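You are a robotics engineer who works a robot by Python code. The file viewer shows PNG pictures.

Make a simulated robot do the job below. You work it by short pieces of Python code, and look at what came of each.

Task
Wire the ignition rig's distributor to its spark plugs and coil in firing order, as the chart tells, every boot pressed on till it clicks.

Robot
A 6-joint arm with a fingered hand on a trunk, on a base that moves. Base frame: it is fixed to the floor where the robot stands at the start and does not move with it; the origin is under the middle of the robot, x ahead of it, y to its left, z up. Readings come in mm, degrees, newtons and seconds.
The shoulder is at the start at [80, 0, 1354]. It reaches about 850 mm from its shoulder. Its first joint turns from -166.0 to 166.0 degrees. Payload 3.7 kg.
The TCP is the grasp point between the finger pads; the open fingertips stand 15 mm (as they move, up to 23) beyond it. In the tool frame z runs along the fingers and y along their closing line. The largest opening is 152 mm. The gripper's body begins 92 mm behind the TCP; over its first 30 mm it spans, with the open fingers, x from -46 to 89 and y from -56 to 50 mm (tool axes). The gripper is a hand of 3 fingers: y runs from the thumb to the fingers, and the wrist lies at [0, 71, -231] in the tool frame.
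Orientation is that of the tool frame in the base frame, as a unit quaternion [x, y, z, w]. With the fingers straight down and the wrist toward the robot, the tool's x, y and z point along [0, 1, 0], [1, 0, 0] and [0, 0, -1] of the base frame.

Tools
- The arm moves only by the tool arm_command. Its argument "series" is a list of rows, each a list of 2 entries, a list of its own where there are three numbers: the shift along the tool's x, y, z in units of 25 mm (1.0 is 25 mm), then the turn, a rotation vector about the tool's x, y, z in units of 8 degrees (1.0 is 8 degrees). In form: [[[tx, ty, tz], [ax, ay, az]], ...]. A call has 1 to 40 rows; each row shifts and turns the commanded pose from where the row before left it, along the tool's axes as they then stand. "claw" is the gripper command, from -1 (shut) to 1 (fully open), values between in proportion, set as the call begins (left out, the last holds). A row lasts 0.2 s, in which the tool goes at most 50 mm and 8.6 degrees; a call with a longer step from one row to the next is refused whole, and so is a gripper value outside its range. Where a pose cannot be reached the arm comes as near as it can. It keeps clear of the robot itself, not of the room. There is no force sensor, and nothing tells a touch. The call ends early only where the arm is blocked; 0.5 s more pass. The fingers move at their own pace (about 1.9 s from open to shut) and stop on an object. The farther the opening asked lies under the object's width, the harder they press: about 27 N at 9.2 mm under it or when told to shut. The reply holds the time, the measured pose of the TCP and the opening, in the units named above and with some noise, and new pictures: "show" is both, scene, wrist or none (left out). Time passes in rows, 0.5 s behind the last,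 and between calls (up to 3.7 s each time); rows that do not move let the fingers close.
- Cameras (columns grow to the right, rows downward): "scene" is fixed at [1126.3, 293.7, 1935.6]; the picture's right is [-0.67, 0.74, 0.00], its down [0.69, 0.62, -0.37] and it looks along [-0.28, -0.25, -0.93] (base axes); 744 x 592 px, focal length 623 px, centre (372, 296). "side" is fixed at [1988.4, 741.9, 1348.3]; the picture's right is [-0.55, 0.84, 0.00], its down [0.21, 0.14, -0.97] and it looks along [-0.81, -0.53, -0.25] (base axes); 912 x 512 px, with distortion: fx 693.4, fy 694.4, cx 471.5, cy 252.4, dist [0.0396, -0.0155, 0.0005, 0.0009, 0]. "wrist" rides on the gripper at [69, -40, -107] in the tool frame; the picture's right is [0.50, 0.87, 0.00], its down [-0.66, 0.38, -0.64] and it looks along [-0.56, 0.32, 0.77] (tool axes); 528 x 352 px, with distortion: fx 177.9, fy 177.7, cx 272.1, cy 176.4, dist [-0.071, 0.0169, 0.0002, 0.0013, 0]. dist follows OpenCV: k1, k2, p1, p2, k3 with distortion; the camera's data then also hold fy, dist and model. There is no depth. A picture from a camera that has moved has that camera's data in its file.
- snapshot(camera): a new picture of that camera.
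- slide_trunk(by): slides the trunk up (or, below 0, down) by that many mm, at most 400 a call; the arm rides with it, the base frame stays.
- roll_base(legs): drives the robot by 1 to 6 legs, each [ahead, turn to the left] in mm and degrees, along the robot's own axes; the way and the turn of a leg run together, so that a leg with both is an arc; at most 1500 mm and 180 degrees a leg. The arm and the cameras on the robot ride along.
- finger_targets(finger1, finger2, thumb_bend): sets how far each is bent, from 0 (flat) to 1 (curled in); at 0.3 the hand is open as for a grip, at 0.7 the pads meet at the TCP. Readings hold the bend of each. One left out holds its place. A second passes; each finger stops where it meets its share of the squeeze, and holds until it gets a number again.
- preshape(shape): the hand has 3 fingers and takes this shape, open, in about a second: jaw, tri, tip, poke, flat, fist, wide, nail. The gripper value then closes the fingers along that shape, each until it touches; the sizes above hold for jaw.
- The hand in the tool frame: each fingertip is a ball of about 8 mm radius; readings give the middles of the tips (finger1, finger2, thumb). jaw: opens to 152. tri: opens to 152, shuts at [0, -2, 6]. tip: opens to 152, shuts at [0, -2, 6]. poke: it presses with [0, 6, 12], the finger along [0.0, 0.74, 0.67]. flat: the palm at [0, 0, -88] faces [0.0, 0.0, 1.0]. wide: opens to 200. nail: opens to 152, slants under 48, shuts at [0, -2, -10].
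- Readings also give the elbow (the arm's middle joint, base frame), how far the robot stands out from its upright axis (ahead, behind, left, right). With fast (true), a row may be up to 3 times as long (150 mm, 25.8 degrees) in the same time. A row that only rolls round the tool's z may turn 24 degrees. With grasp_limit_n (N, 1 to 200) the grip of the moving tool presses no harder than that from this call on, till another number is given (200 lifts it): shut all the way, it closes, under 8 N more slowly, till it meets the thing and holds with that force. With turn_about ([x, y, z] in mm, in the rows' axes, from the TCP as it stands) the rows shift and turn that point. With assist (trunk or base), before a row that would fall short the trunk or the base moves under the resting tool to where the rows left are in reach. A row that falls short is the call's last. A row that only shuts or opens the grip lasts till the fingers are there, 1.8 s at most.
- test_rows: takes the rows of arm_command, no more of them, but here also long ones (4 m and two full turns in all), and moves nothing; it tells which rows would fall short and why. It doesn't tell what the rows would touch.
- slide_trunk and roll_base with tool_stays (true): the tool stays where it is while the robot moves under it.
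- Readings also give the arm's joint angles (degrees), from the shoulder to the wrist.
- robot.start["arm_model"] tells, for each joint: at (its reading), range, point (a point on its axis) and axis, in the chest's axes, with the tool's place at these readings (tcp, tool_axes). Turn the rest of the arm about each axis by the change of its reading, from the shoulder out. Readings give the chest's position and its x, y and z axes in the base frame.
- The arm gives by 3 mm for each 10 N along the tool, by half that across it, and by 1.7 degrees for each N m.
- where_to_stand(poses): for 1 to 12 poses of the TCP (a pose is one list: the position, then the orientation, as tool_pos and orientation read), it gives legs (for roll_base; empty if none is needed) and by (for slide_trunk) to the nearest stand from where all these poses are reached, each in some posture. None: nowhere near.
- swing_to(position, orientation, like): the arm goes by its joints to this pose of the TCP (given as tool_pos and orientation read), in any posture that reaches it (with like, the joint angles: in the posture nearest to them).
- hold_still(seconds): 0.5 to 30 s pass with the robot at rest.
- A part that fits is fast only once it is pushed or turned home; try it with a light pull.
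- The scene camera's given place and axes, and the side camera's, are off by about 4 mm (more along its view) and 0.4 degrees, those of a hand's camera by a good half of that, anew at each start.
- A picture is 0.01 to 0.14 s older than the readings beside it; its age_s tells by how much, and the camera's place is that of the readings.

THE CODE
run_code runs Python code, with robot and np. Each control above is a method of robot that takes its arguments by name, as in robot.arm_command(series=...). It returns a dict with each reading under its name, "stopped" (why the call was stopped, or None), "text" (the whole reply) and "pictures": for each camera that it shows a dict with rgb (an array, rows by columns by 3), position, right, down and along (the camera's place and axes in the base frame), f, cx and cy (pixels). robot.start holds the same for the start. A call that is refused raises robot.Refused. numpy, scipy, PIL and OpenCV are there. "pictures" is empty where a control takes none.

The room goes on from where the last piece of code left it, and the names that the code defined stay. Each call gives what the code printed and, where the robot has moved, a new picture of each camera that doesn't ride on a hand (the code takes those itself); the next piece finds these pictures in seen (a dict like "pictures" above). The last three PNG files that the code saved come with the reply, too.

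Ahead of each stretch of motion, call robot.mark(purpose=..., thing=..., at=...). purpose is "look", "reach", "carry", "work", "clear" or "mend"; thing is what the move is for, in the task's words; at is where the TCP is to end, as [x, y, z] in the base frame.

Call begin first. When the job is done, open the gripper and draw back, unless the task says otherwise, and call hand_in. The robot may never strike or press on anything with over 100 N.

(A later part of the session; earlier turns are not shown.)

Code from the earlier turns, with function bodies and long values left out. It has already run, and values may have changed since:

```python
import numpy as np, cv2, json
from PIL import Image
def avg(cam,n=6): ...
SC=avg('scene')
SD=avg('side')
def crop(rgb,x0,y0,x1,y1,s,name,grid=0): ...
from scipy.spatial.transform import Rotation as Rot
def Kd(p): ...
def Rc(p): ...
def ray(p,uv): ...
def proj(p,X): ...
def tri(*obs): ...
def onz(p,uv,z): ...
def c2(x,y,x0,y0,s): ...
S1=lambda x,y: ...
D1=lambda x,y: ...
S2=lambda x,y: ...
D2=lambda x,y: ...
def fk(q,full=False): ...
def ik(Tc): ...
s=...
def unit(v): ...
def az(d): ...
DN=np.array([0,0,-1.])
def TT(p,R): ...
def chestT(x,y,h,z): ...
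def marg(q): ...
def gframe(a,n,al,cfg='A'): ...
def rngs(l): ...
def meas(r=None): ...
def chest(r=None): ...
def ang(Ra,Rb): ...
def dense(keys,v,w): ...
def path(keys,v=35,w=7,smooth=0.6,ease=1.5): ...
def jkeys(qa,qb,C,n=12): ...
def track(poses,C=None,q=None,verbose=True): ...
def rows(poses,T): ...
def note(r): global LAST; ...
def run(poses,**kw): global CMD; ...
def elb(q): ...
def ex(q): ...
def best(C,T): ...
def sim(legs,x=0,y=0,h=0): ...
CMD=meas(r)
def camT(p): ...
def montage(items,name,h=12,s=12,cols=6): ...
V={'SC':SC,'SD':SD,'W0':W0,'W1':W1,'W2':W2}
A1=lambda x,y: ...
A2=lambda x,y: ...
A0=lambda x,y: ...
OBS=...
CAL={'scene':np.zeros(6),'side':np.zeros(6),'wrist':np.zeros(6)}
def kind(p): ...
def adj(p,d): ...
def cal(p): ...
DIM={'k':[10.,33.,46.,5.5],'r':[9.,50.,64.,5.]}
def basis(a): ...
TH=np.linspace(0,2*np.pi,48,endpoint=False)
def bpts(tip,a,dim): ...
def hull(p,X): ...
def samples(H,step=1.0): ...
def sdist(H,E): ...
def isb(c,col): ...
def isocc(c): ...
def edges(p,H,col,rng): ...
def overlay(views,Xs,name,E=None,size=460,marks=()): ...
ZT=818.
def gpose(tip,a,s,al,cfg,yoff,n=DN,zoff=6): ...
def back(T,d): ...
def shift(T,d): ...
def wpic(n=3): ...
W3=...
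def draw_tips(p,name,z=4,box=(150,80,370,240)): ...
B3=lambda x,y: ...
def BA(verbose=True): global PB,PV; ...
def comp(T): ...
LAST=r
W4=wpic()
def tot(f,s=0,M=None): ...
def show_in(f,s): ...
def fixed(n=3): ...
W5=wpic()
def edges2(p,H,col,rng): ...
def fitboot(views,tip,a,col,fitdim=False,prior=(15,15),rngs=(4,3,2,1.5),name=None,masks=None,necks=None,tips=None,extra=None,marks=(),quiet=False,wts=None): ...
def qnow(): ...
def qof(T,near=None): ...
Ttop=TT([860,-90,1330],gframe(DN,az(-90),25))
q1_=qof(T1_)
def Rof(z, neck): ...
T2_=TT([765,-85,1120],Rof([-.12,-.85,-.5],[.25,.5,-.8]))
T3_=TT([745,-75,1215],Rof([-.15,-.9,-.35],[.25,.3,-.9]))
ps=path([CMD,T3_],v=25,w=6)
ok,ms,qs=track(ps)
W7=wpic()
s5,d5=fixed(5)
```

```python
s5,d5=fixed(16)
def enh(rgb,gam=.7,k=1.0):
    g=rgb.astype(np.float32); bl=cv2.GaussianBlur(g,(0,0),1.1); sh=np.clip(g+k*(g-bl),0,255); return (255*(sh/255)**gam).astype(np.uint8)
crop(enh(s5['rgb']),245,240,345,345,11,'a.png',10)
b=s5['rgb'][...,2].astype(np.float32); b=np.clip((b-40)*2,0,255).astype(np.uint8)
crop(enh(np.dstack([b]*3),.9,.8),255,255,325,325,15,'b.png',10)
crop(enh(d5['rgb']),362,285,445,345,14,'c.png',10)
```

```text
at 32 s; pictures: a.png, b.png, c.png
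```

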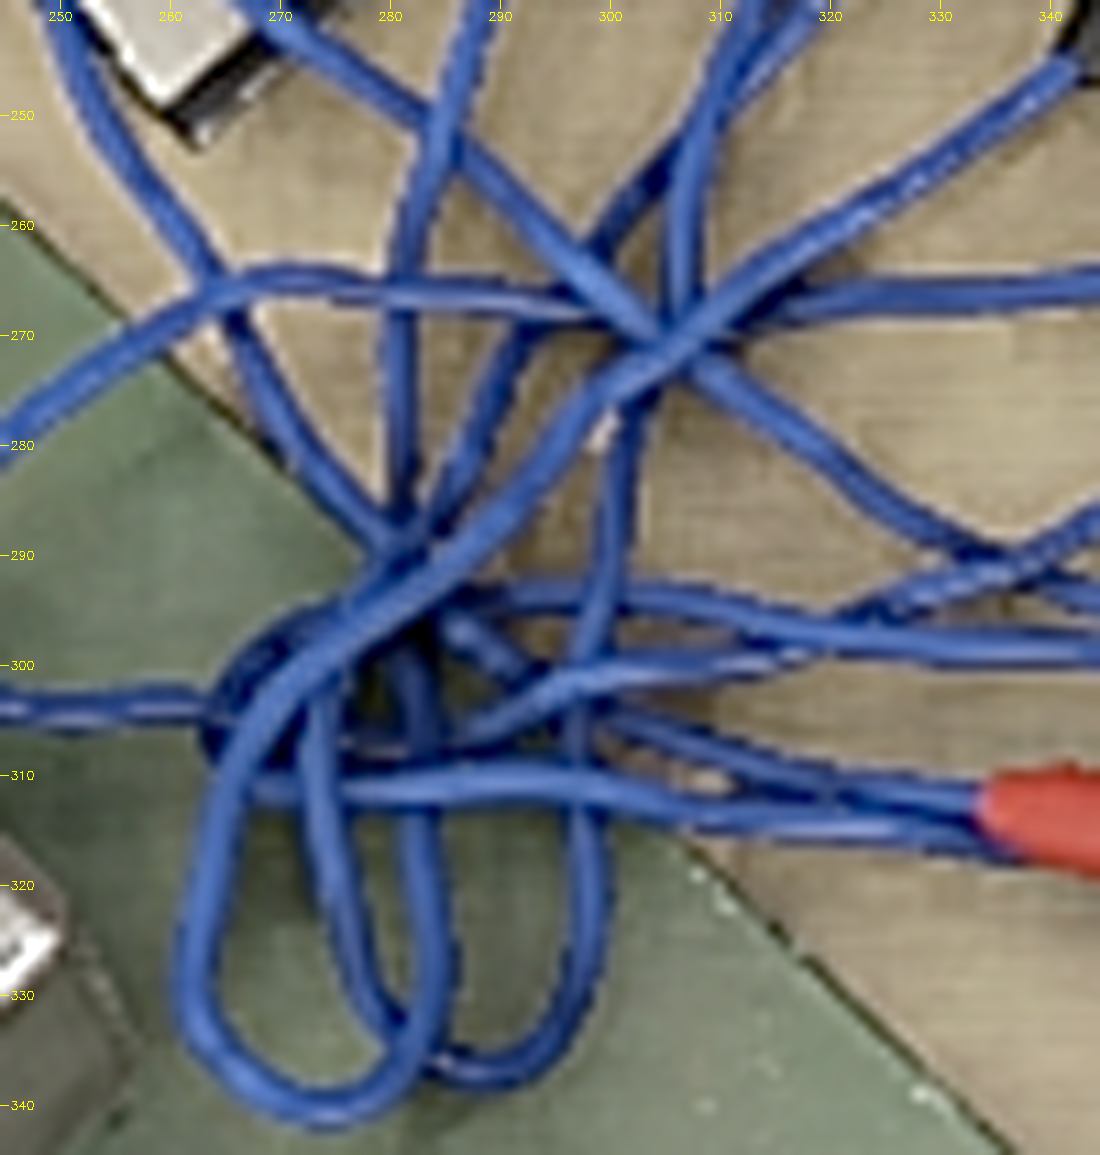

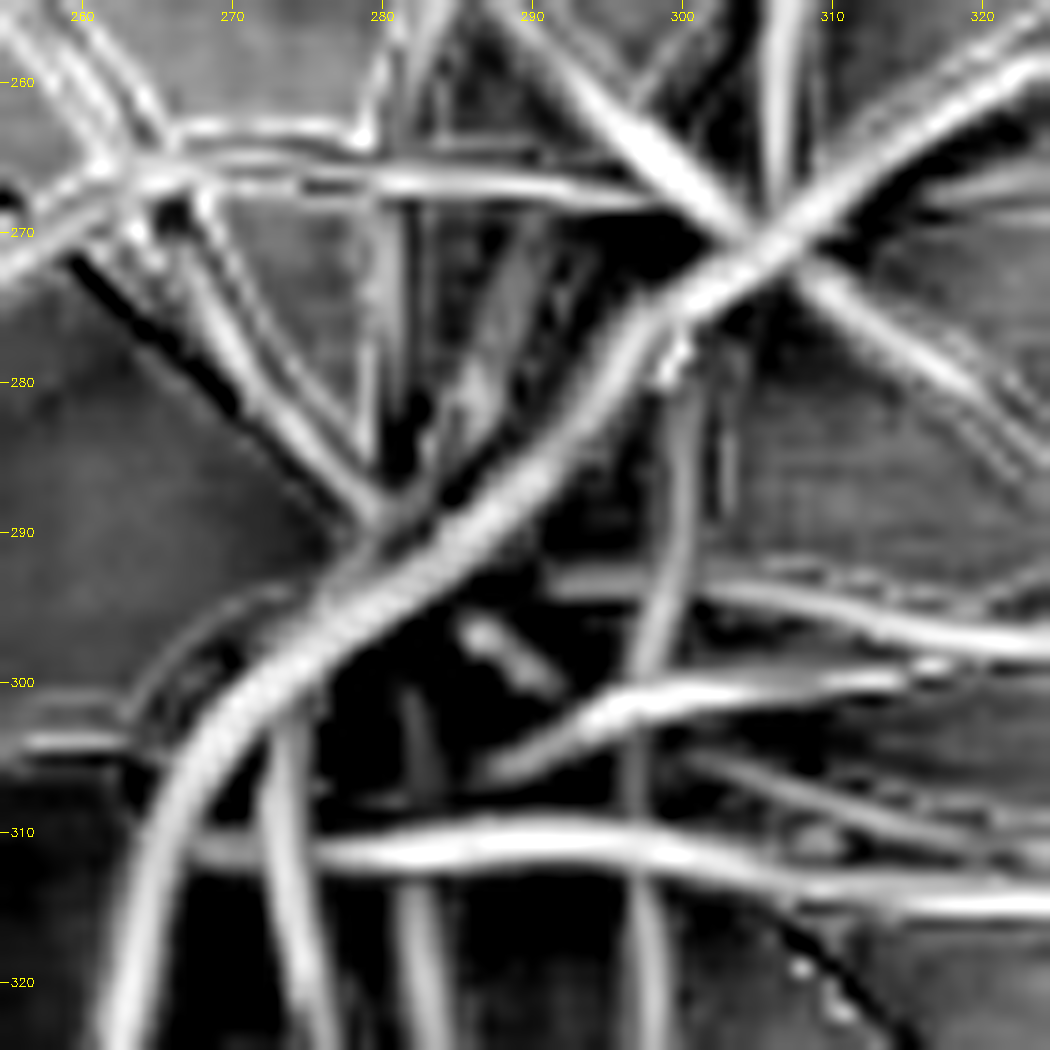

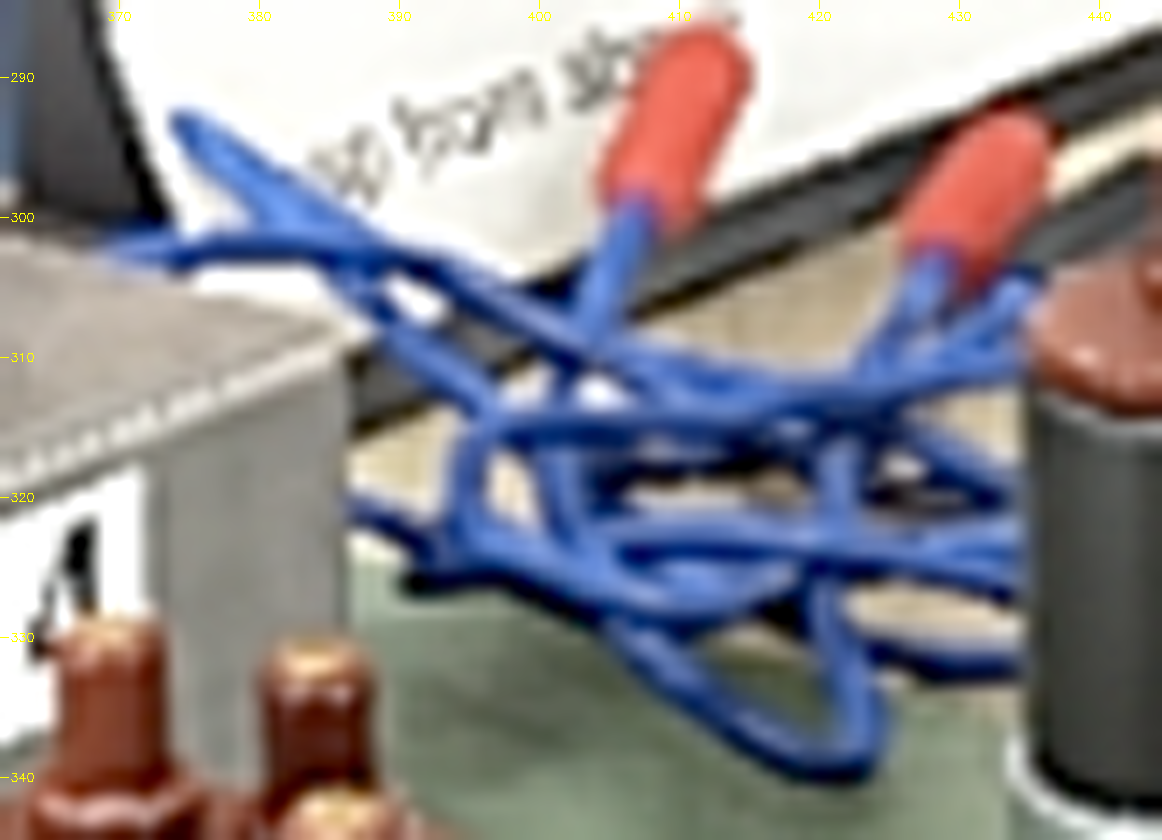

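```python
def tcam(p):
    q=dict(cal(p)); T=np.linalg.inv(p['tool'])@camT(q); q['position']=T[:3,3]; q['right'],q['down'],q['along']=T[:3,:3].T; return q
for nm,p in [('W3',W3),('W4',W4),('W5',W5),('W7',W7)]: print(nm,tcam(p)['position'],tcam(p)['along']*100,tcam(p)['right']*100)
tc=tcam(W4)
def onplane(uv,azd,off):
    o,v=ray(tc,uv); rad=az(azd); nrm=np.cross([0,0,1.],rad); nrm*=np.sign(nrm@o); X=o+v*(off-o@nrm)/(v@nrm); return np.round([X@rad,X[2]],1)
Z5=lambda x,y:c2(x,y,150,80,5)
for off in (9,11):
    print(off,'shut f1 PIP',onplane(Z5(977,418),30,off),'DIP',onplane(Z5(766,326),30,off),'| thumb 0.54 PIP',onplane(Z5(22,355),-90,off),'DIP',onplane(Z5(290,283),-90,off),'| gripping PIP',onplane(Z5(205,398),-90,off),'DIP',onplane(Z5(445,332),-90,off),
     '| open PIP',onplane((421.5,150.5),30,off),onplane((403,109),30,off),'| .48',onplane((134,149.5),-90,off),onplane((194.5,129.5),-90,off))
S6=lambda x,y:c2(x,y,215,185,6); D7=lambda x,y:c2(x,y,350,270,7)
print('kI tip',tri((s5,S6(868,292)),(d5,D7(815,238))))
print('rA',tri((s5,S6(452,303)),(d5,D7(400,212))),'rB',tri((s5,S6(622,253)),(d5,D7(550,238))))
print('L2 bend',tri((s5,(274,340)),(d5,(412,328))),'L3 bend',tri((s5,(289,337)),(d5,(421,339))),'L1 bend',tri((s5,(252,236)),(d5,(375,293.5))))
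t0=tri((s5,S6(868,292)),(d5,D7(815,238)))[0]; n0=onz(s5,S6(765,368),t0[2]); print(n0)
kI=fitboot([s5,d5],t0,t0-n0,'k',necks={0:S6(765,368)},name='a.png',masks=[None,lambda e:e[:,0]>460])
```

```text
W3 [  67.6  -39.6 -106.1] [-55.8  32.3  76.4] [50.  86.6 -0.1]
W4 [  67.1  -40.4 -106.9] [-55.8  32.3  76.5] [50.2 86.5  0.1]
W5 [  67.9  -38.9 -106.6] [-55.6  32.1  76.7] [50.1 86.5  0.2]
W7 [  67.   -39.2 -108.2] [-55.5  32.2  76.7] [50.3 86.4  0.1]
9 shut f1 PIP [ 43.5 -39.1] DIP [26.3 -7.3] | thumb 0.54 PIP [ 64.2 -44.5] DIP [ 48.6 -17. ] | gripping PIP [ 49.8 -40.6] DIP [ 30.3 -12.4] | open PIP [ 71.  -49.4] [ 81.3 -17.3] | .48 [ 70.1 -48.3] [ 56.3 -16.4]
11 shut f1 PIP [ 43.3 -41.4] DIP [ 26.7 -10.7] | thumb 0.54 PIP [ 63.4 -46.6] DIP [ 48.3 -20.1] | gripping PIP [ 49.5 -42.9] DIP [ 30.7 -15.6] | open PIP [ 69.9 -51.3] [ 79.9 -20.3] | .48 [ 69.1 -50.3] [ 55.8 -19.5]
kI tip (array([ 722.5, -105.9,  831.9]), [np.float64(1.5749452092268932), np.float64(1.574945209226931)])
rA (array([ 824.7, -196.2,  853.4]), [np.float64(0.10964817105144781), np.float64(0.10964817105150299)]) rB (array([ 767.7, -178.3,  831.4]), [np.float64(0.6143766161396038), np.float64(0.6143766161394796)])
L2 bend (array([994. , -55.6, 870. ]), [np.float64(5.86287310392309), np.float64(5.8628731039231)]) L3 bend (array([968.6, -51.4, 839.2]), [np.float64(3.8258245721558053), np.float64(3.825824572155522)]) L1 bend (array([ 881.6, -238.4,  876.5]), [np.float64(0.6956119637626581), np.float64(0.6956119637626297)])
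[ 766.5 -113.3  831.9]
tip [ 724.2 -108.   830.7] az 175.8 el -10.5 a [-98.1   7.2 -18.2] [(62, 0.22), (19, 0.11)]
at 32 s; pictures: a.png
```

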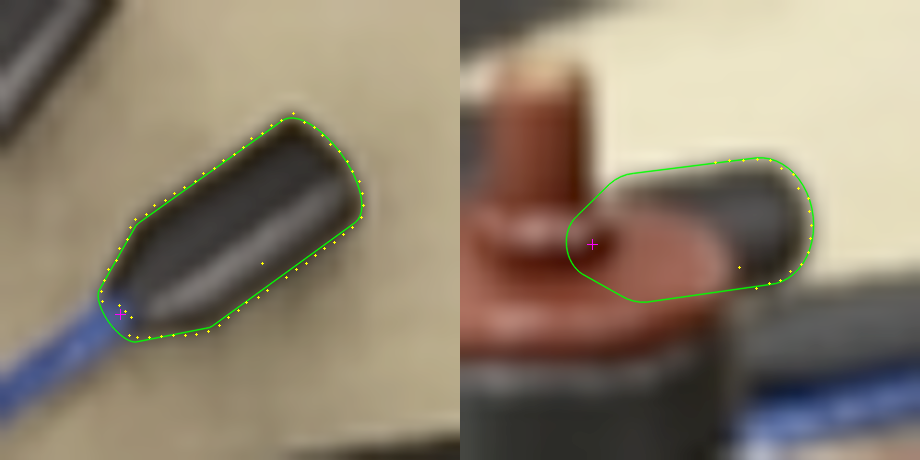

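```python
PO={k:PB[k].copy() for k in ['p1','p2','p3','p4','T1','T2','T3','T4','C','coil']}
def ring(c,r_,z): return np.c_[c[0]+r_*np.cos(TH),c[1]+r_*np.sin(TH),np.full(len(TH),z)]
def drawrings(p,box,s,rs,name):
    im=cv2.resize(p['rgb'][box[1]:box[3],box[0]:box[2]],None,fx=s,fy=s,interpolation=cv2.INTER_CUBIC); im=(255*(im/255.)**.8).astype(np.uint8)
    for X in rs: cv2.polylines(im,[np.round(((proj(p,X)-box[:2]+.5)*s-.5)*16).astype(np.int32)],True,(0,255,255),1,cv2.LINE_AA,4)
    Image.fromarray(im).save(name)
rs=[ring(PO['C'],48,912)]+[ring(PO[k],6.5,z) for k in ['T1','T2','T3','T4'] for z in (933.4,915)]+[ring(PO['C'],6.5,948),ring(PO['C'],10.5,929)]
drawrings(d5,(325,320,410,400),13,rs,'a.png')
rs=[ring(PO[k],r_,z) for k in ['p1','p2'] for r_,z in ((3,959),(5.5,952),(11,925),(15,908))]
drawrings(d5,(215,300,300,370),13,rs,'b.png')
drawrings(d5,(425,285,475,370),11,[ring(PO['coil'],6.5,958),ring(PO['coil'],6.5,939),ring(PO['coil'],25,934)],'c.png')
print(tri((cal(SC),S1(220,890)),(cal(SD),D1(55,525))),tri((cal(SC),S1(918,260)),(cal(SD),D1(878,192))))
```

```text
(array([1379.8, -112.8,  906.4]), [np.float64(0.7918664312974191), np.float64(0.7918664312974867)]) (array([1010.9, -100.3,  906.4]), [np.float64(0.4889896814566197), np.float64(0.4889896814566465)])
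at 32 s; pictures: a.png, b.png, c.png
```

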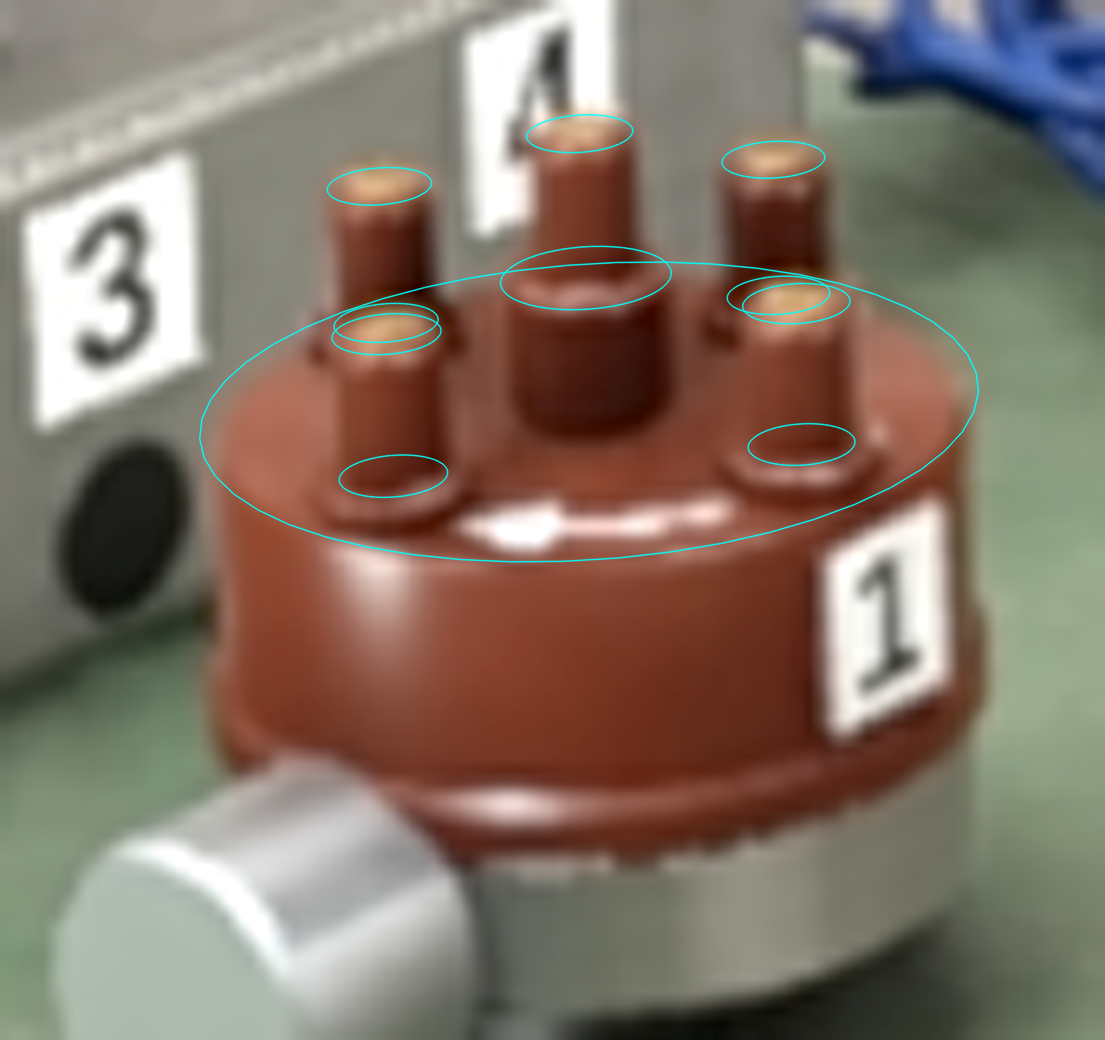

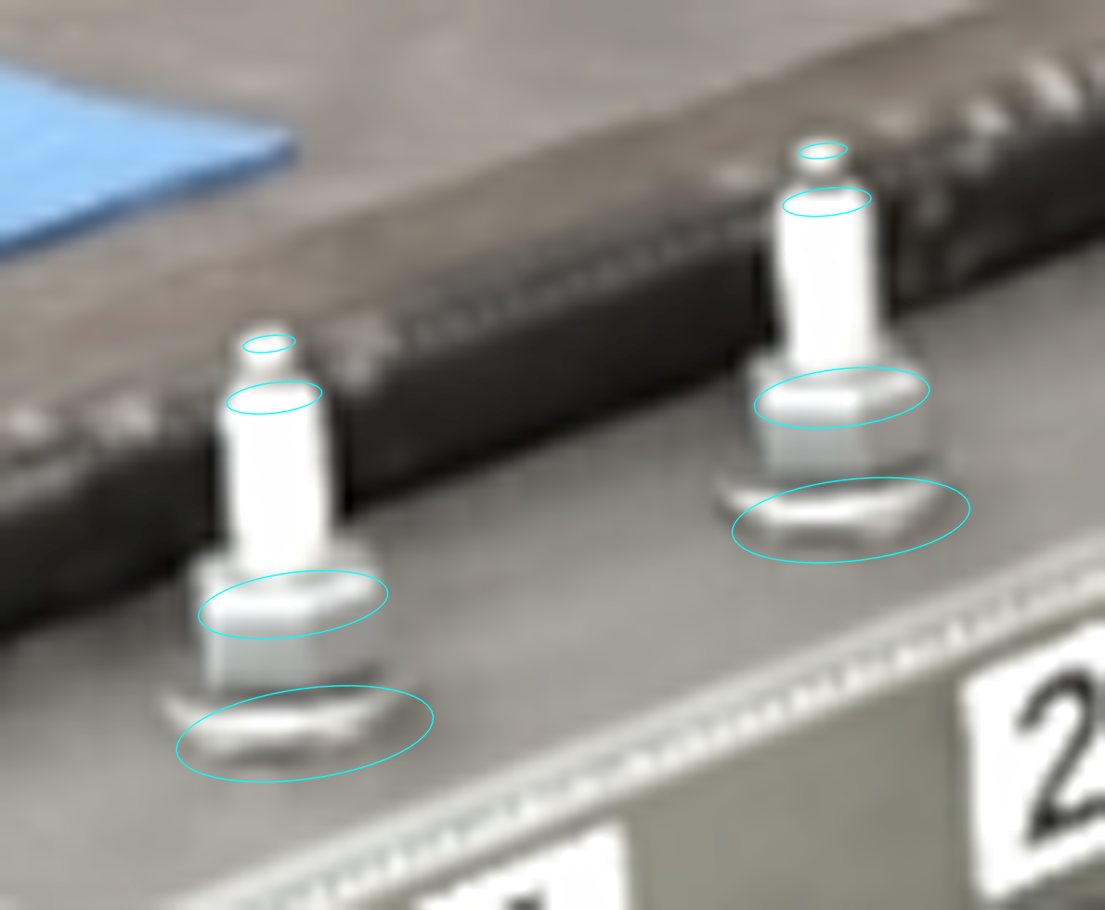

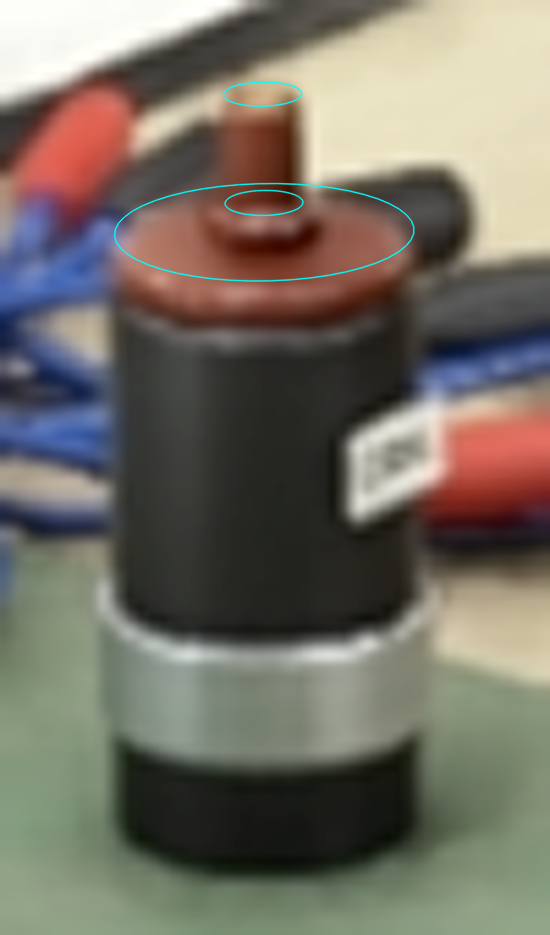

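```python
FR=np.array([8,22,38.8,50.4,84]); FP=np.array([[42.5,-40,25.5,-9],[52,-42.5,34,-14],[63.8,-45.5,48.4,-18],[69.6,-49,56,-18],[75,-51,80,-19]])
def handpts(rs_,azs=(30,150,-90)):
    o=[]
    for k,(r_,a_) in enumerate(zip(rs_,azs)):
        pr_,pz,dr,dz=[np.interp(r_,FR,FP[:,j]) for j in range(4)]; ch=np.array([[r_,6,8],[dr,dz,10],[pr_,pz,11],[36,-88,11]])
        for A,B_ in zip(ch[:-1],ch[1:]):
            for t in np.linspace(0,1,7)[:-1]:
                c=A*(1-t)+B_*t; o.append([*(az(a_)[:2]*c[0]),c[1],c[2],k])
        o.append([*(az(a_)[:2]*30),-108,21,3])
    o+=[[0,0,-125,38,3],[0,20,-160,38,3],[0,45,-197,45,4],[0,71,-231,55,4],[73,-42,-111,18,5],[52,-30,-118,8,5]]
    return np.array(o)
ON=set()
def cyl(X,c,r_,z1):
    d=np.hypot(X[:,0]-c[0],X[:,1]-c[1])-r_; h=X[:,2]-z1; return np.where((d>0)&(h>0),np.hypot(d,h),np.maximum(d,h))
ux=unit(PO['p1']-PO['p4']); ux[2]=0; uy=np.cross([0,0,1.],ux); pm=(PO['p1']+PO['p4'])/2
def boxd(X,x0,x1,y0,y1,z1):
    d=X-pm; u,v=d@ux,d@uy; q=np.c_[np.maximum(x0-u,u-x1),np.maximum(y0-v,v-y1),X[:,2]-z1]; return np.linalg.norm(np.maximum(q,0),axis=1)+np.minimum(q.max(1),0)
SEAT={k:PO[k][2]-20 for k in PO}; SEAT.update({k:927. for k in ['p1','p2','p3','p4']})
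def obst(X,on,skip=None):
    D={'table':X[:,2]-np.where((X[:,0]>922)&(X[:,1]<135),826,ZT),'cap':cyl(X,PO['C'],48,911),'ped':cyl(X,PO['C'],10,928),'can':cyl(X,PO['C']+[68,-3,0],24,885),'coilbody':cyl(X,PO['coil'],26,934),
       'block':boxd(X,-186,186,-85,36,907),'cover':boxd(X,-180,180,-80,-38,928)}
    ch=(X-[690,-223,831])@unit([.026,.906,.42]); D['chart']=np.maximum(np.maximum(ch,X[:,0]-884),X[:,2]-1090)
    for k,c in PO.items():
        if k==skip: continue
        if k in on:
            dm=DIM['r' if k[0]=='p' else 'k']; D[k]=np.minimum(np.minimum(cyl(X,c,dm[0],SEAT[k]+dm[1]+2),cyl(X,c,6.5,SEAT[k]+dm[2])),cyl(X,c,3.5,SEAT[k]+dm[2]+25)+2)
        else: D[k]=cyl(X,c,6.5,c[2])
        if k[0]=='p': D[k+'hex']=cyl(X,c,12,927)
    return D
def clear(T,rs_=(9,9,33),on=None,skip=None,HP=None):
    HP=handpts(rs_) if HP is None else HP; X=HP[:,:3]@T[:3,:3].T+T[:3,3]; D=obst(X,ON if on is None else on,skip)
    k=min(D,key=lambda k:(D[k]-HP[:,3]).min()); d=D[k]-HP[:,3]; return round(float(d.min()),1),k,['f1','f2','th','palm','wrist','cam'][int(HP[d.argmin(),4])]
C_=chest()
def scan(post,on,als,s=24,cfgs='AB',thr=-1,Cs=None):
    for al in als:
        for cfg in cfgs:
            o=[]
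            for f in range(-180,180,10):
                T=gpose([*PO[post][:2],SEAT[post]],DN,s,al,cfg,-10.5,az(f)); c=clear(T,on=on,skip=post)[0]
                if c>thr: o.append((f,c,'' if best(Cs if Cs is not None else C_,T)>3 else 'x'))
            print(post,al,cfg,' '.join(f'{f}:{c:.0f}{x}' for f,c,x in o))
scan('T3',set(),(20,30,40,50))
Tq=gpose(kI[0],kI[1],24,40,'B',-14)
for al in (30,40):
    for cfg in 'AB': T=gpose(kI[0],kI[1],24,al,cfg,-14); print(al,cfg,ik(np.linalg.inv(C_)@T),clear(T))
```

```text
T3 20 A 10:-0x 20:2x 30:4x 40:6x 50:1x 80:-0x 120:2x 130:1x 140:0x 150:-0x
T3 20 B 20:-1x 130:-1x 140:3x 150:4x 160:1x
T3 30 A -60:1 10:-0x 20:2x 30:6x 40:9x 50:7x 60:2x 70:10x 80:10x 90:3x 100:6x 110:7x 120:6x 130:5x 140:5x 150:5x 160:3x
T3 30 B 10:0 20:4x 30:5x 40:5 70:0x 80:3x 110:8x 120:2x 130:11x 140:8x 150:4x 160:1x
T3 40 A -60:0 10:-0x 20:2x 30:6x 40:9x 50:12x 60:12x 70:12x 80:12x 90:12x 100:11x 110:11x 120:10x 130:8x 140:5x 150:3x 160:2x
T3 40 B -130:-0x 10:0 20:2x 30:4x 40:6 70:5x 80:7x 110:12x 120:12x 130:11x 140:8x 150:4x 160:1x
T3 50 A -100:-1 -60:3 -50:1 10:-1x 20:2x 30:6x 40:9x 50:12x 60:14x 70:14x 80:14x 90:14x 100:14x 110:12x 120:8x 130:5x 140:3x 150:1x 160:1x 170:-1x
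T3 50 B -130:3x -120:1x -80:0 10:1 20:1 30:2x 40:4x 50:6 60:4 70:13x 80:14x 90:4x 100:7x 110:14x 120:14x 130:11x 140:8x 150:4x 160:1x
30 A [] (6.5, 'table', 'f1')
30 B [] (6.5, 'table', 'f2')
40 A [] (5.3, 'table', 'f1')
40 B [array([  5.5,  28.4,   0. ,  62.6, 151.2,  50.6,  -1.1])] (5.3, 'table', 'f2')
at 32 s; pictures: none, as the robot has not moved
```

```python
def rolln(a,ro):
    a=unit(a); n=unit(DN-a*(DN@a)); return Rot.from_rotvec(a*np.radians(ro)).apply(n)
def sols(C,T): return [q for q in ik(np.linalg.inv(C)@T) if ex(q)>25 and marg(q)>3]
def Cz(dz=0,ahead=0,turn=0,dx=0):
    return TT([dx,0,dz],np.eye(3))@chest()@TT([ahead,0,0],Rot.from_euler('z',turn,degrees=True).as_matrix())
for dx in (0,100,200):
  for dz in (-80,0,60,120):
    C=Cz(dz,dx=dx); o=[]
    for cfg in 'AB':
        for al in (30,40):
            ro=[(r_,len(s),int(max(marg(q) for q in s))) for r_ in (-24,-12,0,12,24) if (s:=sols(C,gpose(kI[0],kI[1],24,al,cfg,-14,rolln(kI[1],r_))))]
            if ro: o.append((cfg,al,[x[0] for x in ro]))
    pl=[(cfg,al,[f for f in fs if sols(C,gpose([*PO['T3'][:2],SEAT['T3']],DN,24,al,cfg,-10.5,az(f)))]) for cfg,fs in (('A',(-60,20,30,40,50,70,120,160)),('B',(-130,20,30,40,50,70,120,160))) for al in (35,)]
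    print(dx,dz,o,'|',pl)
```

```text
0 -80 [('B', 30, [-24, -12, 0, 24]), ('B', 40, [-24, -12, 24])] | [('A', 35, [-60]), ('B', 35, [20, 50])]
0 0 [('A', 30, [24]), ('B', 30, [-12, 24]), ('B', 40, [0, 12, 24])] | [('A', 35, [-60]), ('B', 35, [40, 50])]
0 60 [('B', 30, [12, 24]), ('B', 40, [0, 12, 24])] | [('A', 35, [-60]), ('B', 35, [30, 40])]
0 120 [('B', 30, [12, 24])] | [('A', 35, [-60]), ('B', 35, [20])]
100 -80 [('A', 30, [24]), ('A', 40, [24]), ('B', 30, [-24, -12, 0, 12, 24]), ('B', 40, [-24, -12, 0, 12, 24])] | [('A', 35, [-60]), ('B', 35, [20, 50])]
100 0 [('B', 30, [-12, 0, 12, 24]), ('B', 40, [-12, 0, 12, 24])] | [('A', 35, [-60]), ('B', 35, [40, 50])]
100 60 [('B', 30, [0, 12]), ('B', 40, [0, 12, 24])] | [('A', 35, [-60]), ('B', 35, [20, 30, 40])]
100 120 [] | [('A', 35, [-60]), ('B', 35, [20])]
200 -80 [('B', 30, [-12, 0, 12, 24]), ('B', 40, [-12, 0, 12, 24])] | [('A', 35, [-60, 160]), ('B', 35, [40, 50])]
200 0 [('B', 30, [0, 12, 24]), ('B', 40, [0, 12, 24])] | [('A', 35, [-60, 160]), ('B', 35, [30, 40, 50])]
200 60 [] | [('A', 35, [-60]), ('B', 35, [20, 30])]
200 120 [] | [('A', 35, [-60]), ('B', 35, [-130, 20])]
at 32 s; pictures: none, as the robot has not moved
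```

```python
for dz in (-100,-60,-30,0,60):
    C=Cz(dz); print('dz',dz)
    for al in (30,35,40):
        print('  pick',al,[(r_,np.round(q).astype(int).tolist()) for r_ in (-12,0) for q in sols(C,gpose(kI[0],kI[1],24,al,'B',-14,rolln(kI[1],r_)))])
    for f in (20,30,40,50): print('  T3',f,[np.round(q).astype(int).tolist() for q in sols(C,gpose([*PO['T3'][:2],SEAT['T3']],DN,24,37,'B',-10.5,az(f)))])
scan('T3',{'T4','C'},(35,)); scan('T4',set(),(35,)); scan('T4',{'T3','C'},(35,)); scan('T2',{'T3','C'},(35,)); scan('T2',{'T3'},(35,)); scan('C',{'T3','T2'},(35,)); scan('C',{'T3','T2','T4'},(35,)); scan('T1',{'T3','T2','T4','C'},(35,))
```

```text
dz -100
  pick 30 [(-12, [10, 39, 0, 71, -11, -79, 163]), (0, [10, 31, 0, 84, -12, -73, 167])]
  pick 35 [(-12, [8, 38, 0, 71, -16, -78, 163]), (0, [8, 30, 0, 83, -18, -71, 167])]
  pick 40 [(-12, [6, 37, 0, 71, -21, -76, 163]), (0, [6, 30, 0, 82, -23, -69, 168])]
  T3 20 [[-11, 27, 0, 96, 46, -78, -158]]
  T3 30 [[-10, 33, 0, 86, 53, -82, -168]]
  T3 40 []
  T3 50 []
dz -60
  pick 30 [(-12, [10, 38, 0, 64, -12, -72, 165]), (0, [10, 29, 0, 78, -13, -65, 169])]
  pick 35 [(-12, [8, 37, 0, 64, -17, -70, 165])]
  pick 40 [(-12, [6, 36, 0, 64, -22, -69, 166])]
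  T3 20 [[-11, 25, 0, 91, 47, -73, -164]]
  T3 30 []
  T3 40 []
  T3 50 [[-11, 45, 0, 52, 62, -86, 165]]
dz -30
  pick 30 [(-12, [10, 38, 0, 58, -12, -65, 166])]
  pick 35 [(-12, [8, 37, 0, 58, -18, -64, 167])]
  pick 40 [(-12, [6, 37, 0, 57, -23, -63, 169])]
  T3 20 [[-11, 23, 0, 86, 49, -69, -169]]
  T3 30 []
  T3 40 []
  T3 50 [[-11, 46, 0, 44, 62, -83, 158]]
dz 0
  pick 30 [(-12, [10, 39, 0, 50, -13, -58, 168])]
  pick 35 [(0, [8, 28, 0, 65, 159, 52, -5])]
  pick 40 [(0, [6, 28, 0, 63, 151, 51, -1])]
  T3 20 []
  T3 30 []
  T3 40 [[-10, 37, 0, 55, 61, -76, 165]]
  T3 50 [[-11, 48, 0, 33, 64, -79, 150]]
dz 60
  pick 30 []
  pick 35 [(0, [8, 32, 0, 46, 152, 37, 5])]
  pick 40 [(0, [6, 33, 0, 42, 141, 37, 13]), (0, [6, 33, 0, 42, -39, -37, -167])]
  T3 20 []
  T3 30 [[-10, 30, 0, 54, 62, -63, 162]]
  T3 40 [[-10, 42, 0, 32, 66, -68, 147]]
  T3 50 []
T3 35 A 40:2x 50:7x 60:10x 70:11x 80:11x 90:10x 100:10x 110:9x 120:7x 130:5x 140:1x
T3 35 B 40:3 70:5x 80:8x 110:11x 120:11x 130:8x 140:4x 150:0x
T4 35 A -150:0x -80:-1 -70:2 -60:5 -50:8 -40:11 -30:11 -20:11x -10:10x 0:10x 10:9x 20:9x 30:8x 40:7x 50:6x 60:4x 70:2x
T4 35 B -80:0 -70:3 -60:4 -50:6 -40:7 -30:-0 0:10 10:10 20:11x 30:11x 40:11 50:7 60:4 70:1x
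T4 35 A -60:1 -50:5 -40:9 -30:11 -20:11x -10:10x 0:10x 10:9x 20:9x 30:7x 40:4x 50:1x
T4 35 B -50:2 -40:5 -30:-0 0:10 10:10 20:11x 30:9x 40:5 50:0
T2 35 A -180:10x -170:10x -160:9x -150:7 -140:5x -130:1x 130:2x 140:7x 150:10x 160:11x 170:11x
T2 35 B -180:11x -170:11x -160:12x -150:12x -140:8x -130:4x -120:0x 130:2x 140:5x 150:8x 160:9x 170:10x
T2 35 A -180:10x -170:10x -160:9x -150:8 -140:8x -130:6x -120:4 -110:3 130:2x 140:7x 150:10x 160:11x 170:11x
T2 35 B -180:11x -170:11x -160:12x -150:12x -140:11x -130:8x -120:4x -110:1x 110:2x 120:4x 130:7x 140:8x 150:9x 160:9x 170:10x
C 35 A -150:-0x -60:-0 -50:-1 -40:-1 -30:-1 -20:2 -10:1x 80:-0x
C 35 B -180:-1x -80:1 -70:1 -60:-1 -50:-1 -40:-1 -30:0 50:-1 60:0
C 35 A -150:-0x -10:-1x
C 35 B -180:-1x -40:-1 -30:0
T1 35 A -140:2x -130:6x -120:10 -110:10 -100:10 -90:10 -80:9 -70:8 -60:7 -50:4 -40:1
T1 35 B -140:2x -130:5x -120:8x -110:9x -100:9x -90:10x -80:10 -70:11 -60:9 -50:5 -40:0
at 32 s; pictures: none, as the robot has not moved
```

```python
AL=33; RO=-14
Tg=gpose(kI[0],kI[1],23,AL,'B',-15,rolln(kI[1],RO)); Tpre=back(Tg,55)
print(ik(np.linalg.inv(chest())@Tg),ik(np.linalg.inv(chest())@Tpre),clear(Tg,(10,10,43)))
qp=[q for q in ik(np.linalg.inv(chest())@Tpre) if q[5]<0][0]
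keys=jkeys(qnow(),qp,chest(),24); keys[0]=CMD.copy()
p0,p1=CMD[:3,3],Tpre[:3,3]
ps=path(keys,v=45,w=8.4,smooth=0.3); ok,ms,qs=track(ps)
print([ (T[:3,3].round().tolist(),clear(T,(10,10,43))[0]) for T in ps[::3]])
print(robot.test_rows(series=rows(ps,CMD))['text'])
```

```text
[array([  8.9,  40. ,   0. ,  47.1, -16.2, -58.2, 168.3])] [array([  6.4,  41.4,   0. ,  55.1, -16.2, -68. , 168. ])] (2.3, 'table', 'th')
rows 29 maxstep 9.8 minmarg 4.0 end [  6.4  41.4   0.   55.1 -16.2 -68.  168. ]
[([744.0, -81.0, 1217.0], 276.9), ([733.0, -125.0, 1231.0], 241.4), ([714.0, -155.0, 1233.0], 210.6), ([690.0, -171.0, 1218.0], 182.3), ([669.0, -175.0, 1184.0], 157.8), ([657.0, -168.0, 1135.0], 136.5), ([660.0, -155.0, 1074.0], 116.6), ([680.0, -138.0, 1010.0], 94.8), ([717.0, -122.0, 949.0], 77.5), ([764.0, -110.0, 898.0], 56.4)]
every row is in reach
fingertips at the last pose, as now bent (base frame): [[760.0, -103.0, 892.0], [775.0, -102.0, 886.0], [768.0, -115.0, 888.0]]
at 32 s; pictures: scene, side
```

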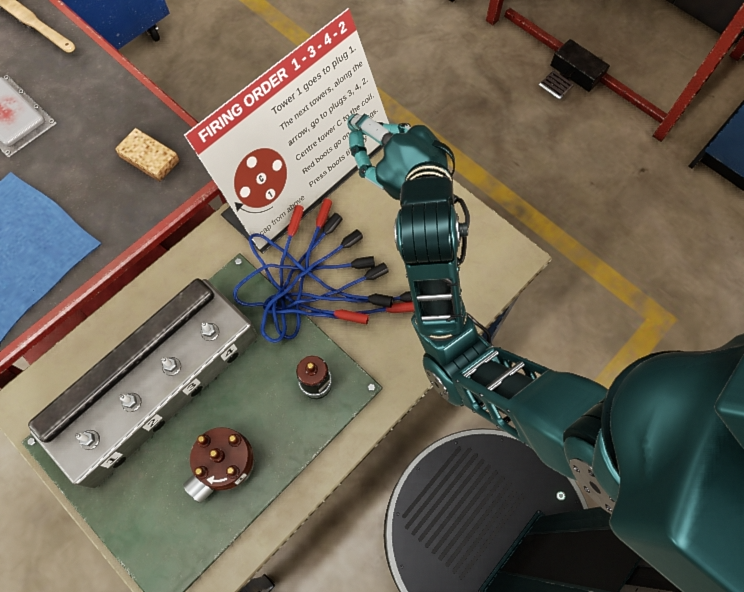

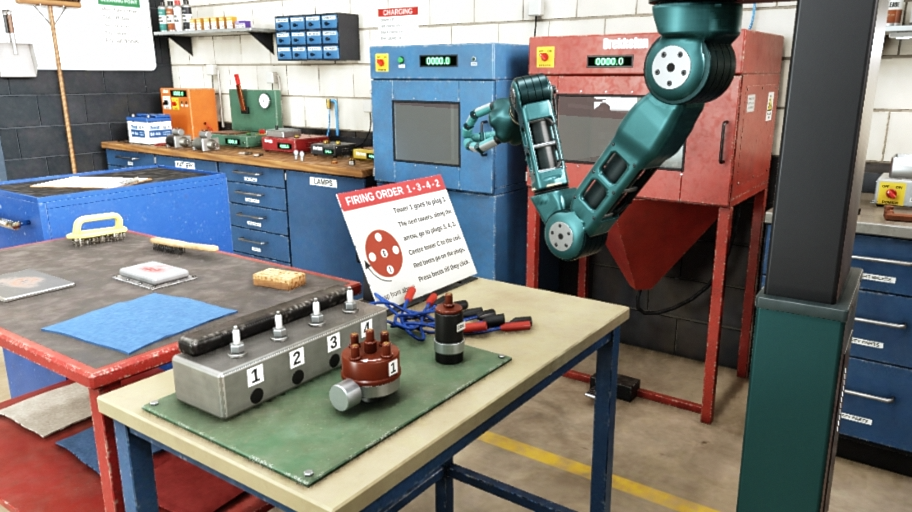

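```python
ZT=820.
robot.mark(purpose='reach',thing='black boot of the first lead',at=Tg[:3,3].tolist())
LAST=robot.finger_targets(finger1=0.69,finger2=0.69,thumb_bend=0.535)
run(ps); print(LAST['fingertips']); W8=wpic(); crop(W8['rgb'],0,0,528,352,2,'c.png')
k2=fitboot([cal(W8),s5,d5],kI[0],kI[1],'k',name='a.png',rngs=(5,3,2,1.5),masks=[None,None,lambda e:e[:,0]>460],necks={1:S6(765,368)}); show_in(k2,23)
```

```text
t 39.6 pos [769.3, -109.1, 893.4] dev [-0.6  0.1  0. ] ang [-0.  -0.1  0.1] q [6.4, 41.5, 0.0, 55.2, -16.0, -68.1, 167.8] stopped None
[[8.9, 5.6, 5.8], [-9.6, 5.0, 7.3], [0.0, -39.5, 5.8]]
tip [ 721.7 -109.8  828.8] az 174.9 el -7.1 a [-98.8   8.8 -12.4] [(131, 0.57), (63, 0.5), (18, 0.33)]
grip pt in tool [  0.7 -18.   64.2] axis [86.6  3.1 49.8] tilt 29.9 beyond tips 50.1
at 40 s; pictures: scene, side, c.png, a.png
```

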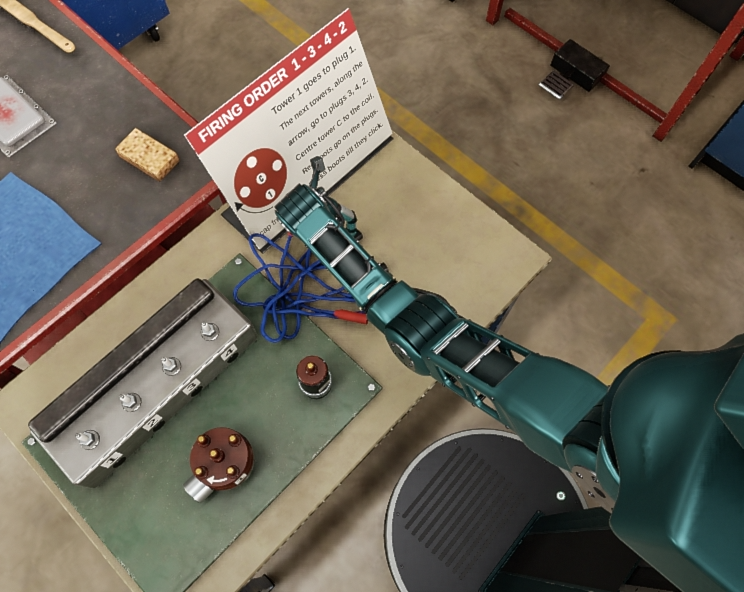

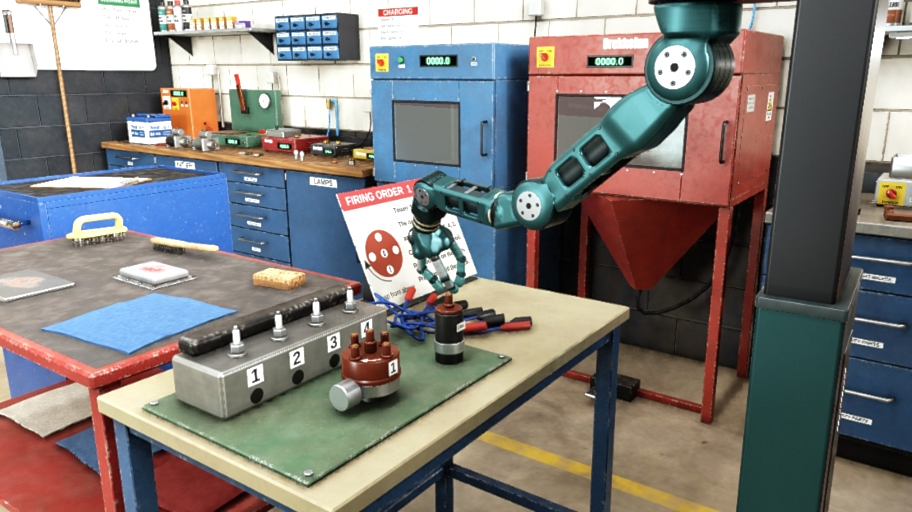

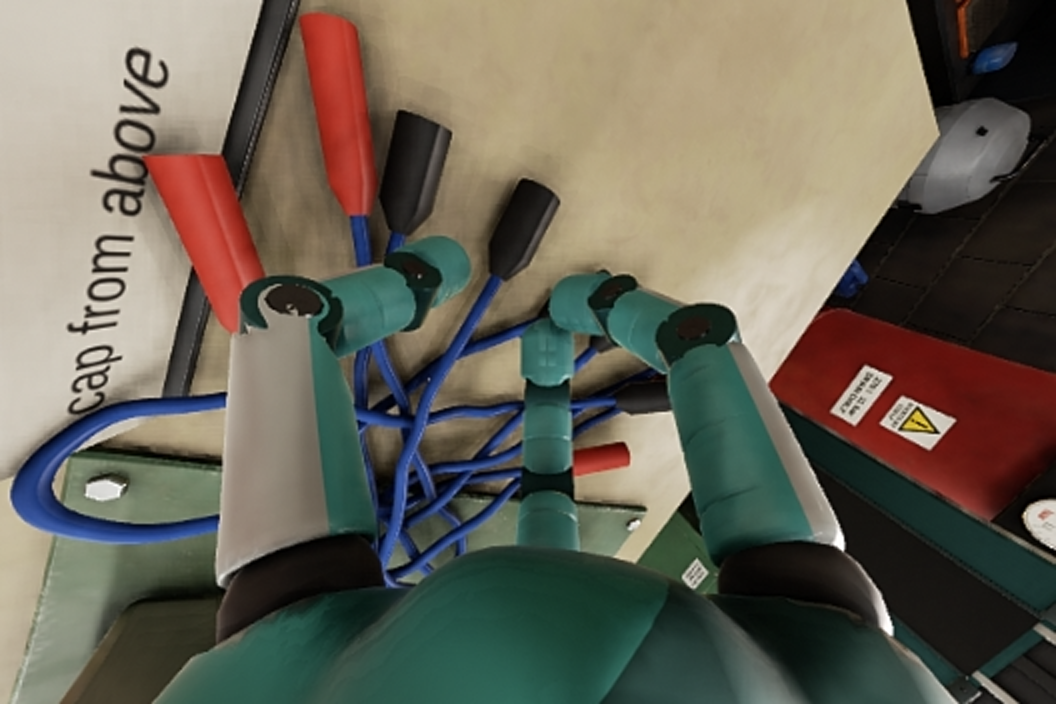

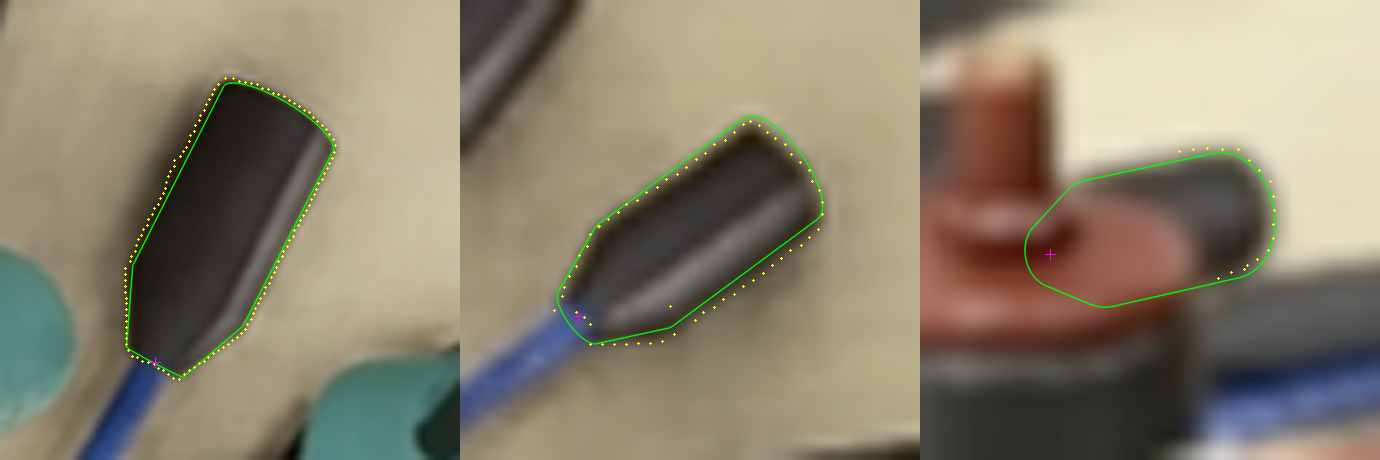

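```python
V['W8']=W8; raw5=dict(s5); 
for k in ('position','right','down','along'): raw5[k]=SC[k]
rawd5=dict(d5)
for k in ('position','right','down','along'): rawd5[k]=SD[k]
V['S5']=raw5; V['D5']=rawd5
new={'bolt2':{'W8':(52.3,243.6)},'bolt':{'W8':(316.8,261.8)},'boardc':{'W8':(323,254)},
 'kI2':{'W8':(247.3,138.2),'S5':S6(765,368)},'rB2':{'W8':(179.2,107.4),'S5':S6(622,253),'D5':D7(550,238)},'kJ2':{'W8':(198.5,116.5),'S5':S6(660,290)}}
montage([(k+' '+c,V[c],uv) for k,d in new.items() for c,uv in d.items()],'a.png',h=8,s=12,cols=5)
```

```text
at 40 s; pictures: a.png
```

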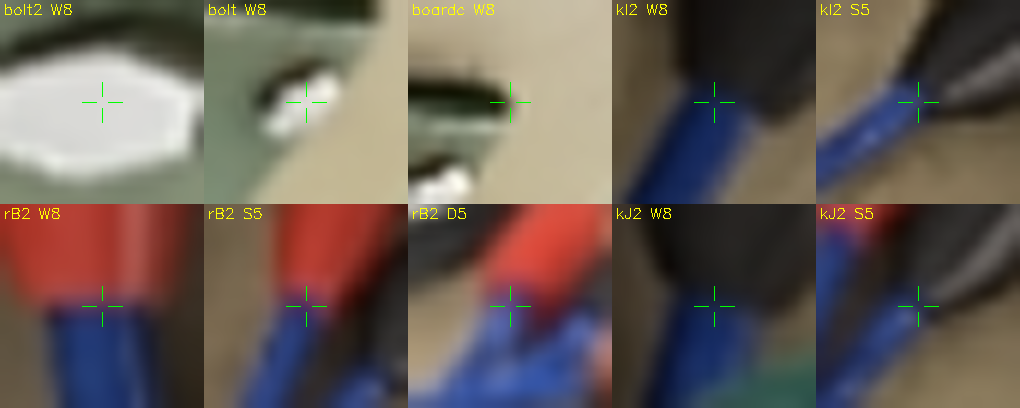

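```python
new['bolt2']['W8']=(51.3,244.8); new['bolt']['W8']=(316.5,262.1); new['kI2']['W8']=(247.6,138.2); new['boardc']['W8']=(322.8,254.6)
for k,d in new.items(): OBS.setdefault(k,{}).update(d)
BA(); print({k:PB[k].round(1).tolist() for k in list(PO)+['bolt','bolt2','rB2','kJ2','kI2']})
s5,d5=cal(raw5),cal(rawd5)
def calv(n): return adj(V[n],CAL[kind(V[n])]+PV.get(n,0))
k2=fitboot([calv('W8'),s5,d5],k2[0],k2[1],'k',True,name='a.png',rngs=(3,2,1.5),masks=[None,None,lambda e:e[:,0]>460],necks={1:S6(765,368)}); show_in(k2,23)
a0=unit([-.85,-.5,.1]); fitboot([calv('W8'),s5,d5],PB['rB2']+a0*62,a0,'r',True,name='b.png',rngs=(6,4,2,1.5),masks=[None,None,lambda e:e[:,0]<437],necks={1:S6(622,253),0:(179.2,107.4)},tips={0:(163,12),1:S6(680,95)});
```

```text
SC rms 0.21 [] 0
SD rms 0.22 [] 0
W0 rms 0.61 [('kGn', [0.9, 1.5])] [0.06, 0.25, 0.25, -0.01, 0.01, -0.06]
W1 rms 0.24 [] [-0.15, 0.11, -0.76, 0.0, -0.05, 0.03]
W2 rms 0.36 [] [-0.34, 0.14, 0.26, -0.06, -0.0, 0.03]
W3 rms 0.29 [] [0.85, -0.35, 0.22, 0.11, 0.02, -0.05]
W8 rms 0.13 [] [0.28, 0.24, 0.07, -0.03, 0.04, 0.0]
S5 rms 0.2 [] 0
D5 rms 0.36 [] 0
{'scene': [0.91, 3.14, -1.18, -0.14, -0.16, -0.27], 'side': [0.85, 0.47, 2.34, -0.12, 0.07, 0.31], 'wrist': [-1.99, 0.61, 1.64, 0.0, 0.07, -0.14]}
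{'p1': [1321.3, -145.5, 958.9], 'p2': [1236.4, -143.2, 958.5], 'p3': [1152.1, -140.9, 958.4], 'p4': [1068.0, -137.5, 957.4], 'T1': [1199.8, 61.2, 932.7], 'T2': [1234.0, 25.6, 933.5], 'T3': [1197.8, -8.8, 933.4], 'T4': [1164.0, 27.2, 932.9], 'C': [1198.9, 26.4, 947.7], 'coil': [998.9, 41.8, 957.6], 'bolt': [936.7, 118.3, 830.3], 'bolt2': [927.1, -243.5, 829.5], 'rB2': [767.3, -178.7, 830.9], 'kJ2': [768.2, -161.7, 827.1], 'kI2': [768.0, -113.5, 834.0]}
tip [ 722.1 -109.5  829. ] az 175.2 el -7.5 a [-98.8   8.3 -13.1] dim [11.2 33.9 46.1  4.9] [(133, 0.11), (64, 0.25), (20, 0.47)]
grip pt in tool [  0.4 -17.5  63.8] axis [86.4  2.4 50.3] tilt 30.2 beyond tips 49.7
tip [ 710.4 -206.9  832.5] az 206.4 el -0.6 a [-89.6 -44.4  -1.1] dim [ 8.9 52.  62.8  4. ] [(241, 0.18), (73, 0.42), (36, 0.63)]
at 40 s; pictures: a.png, b.png
```

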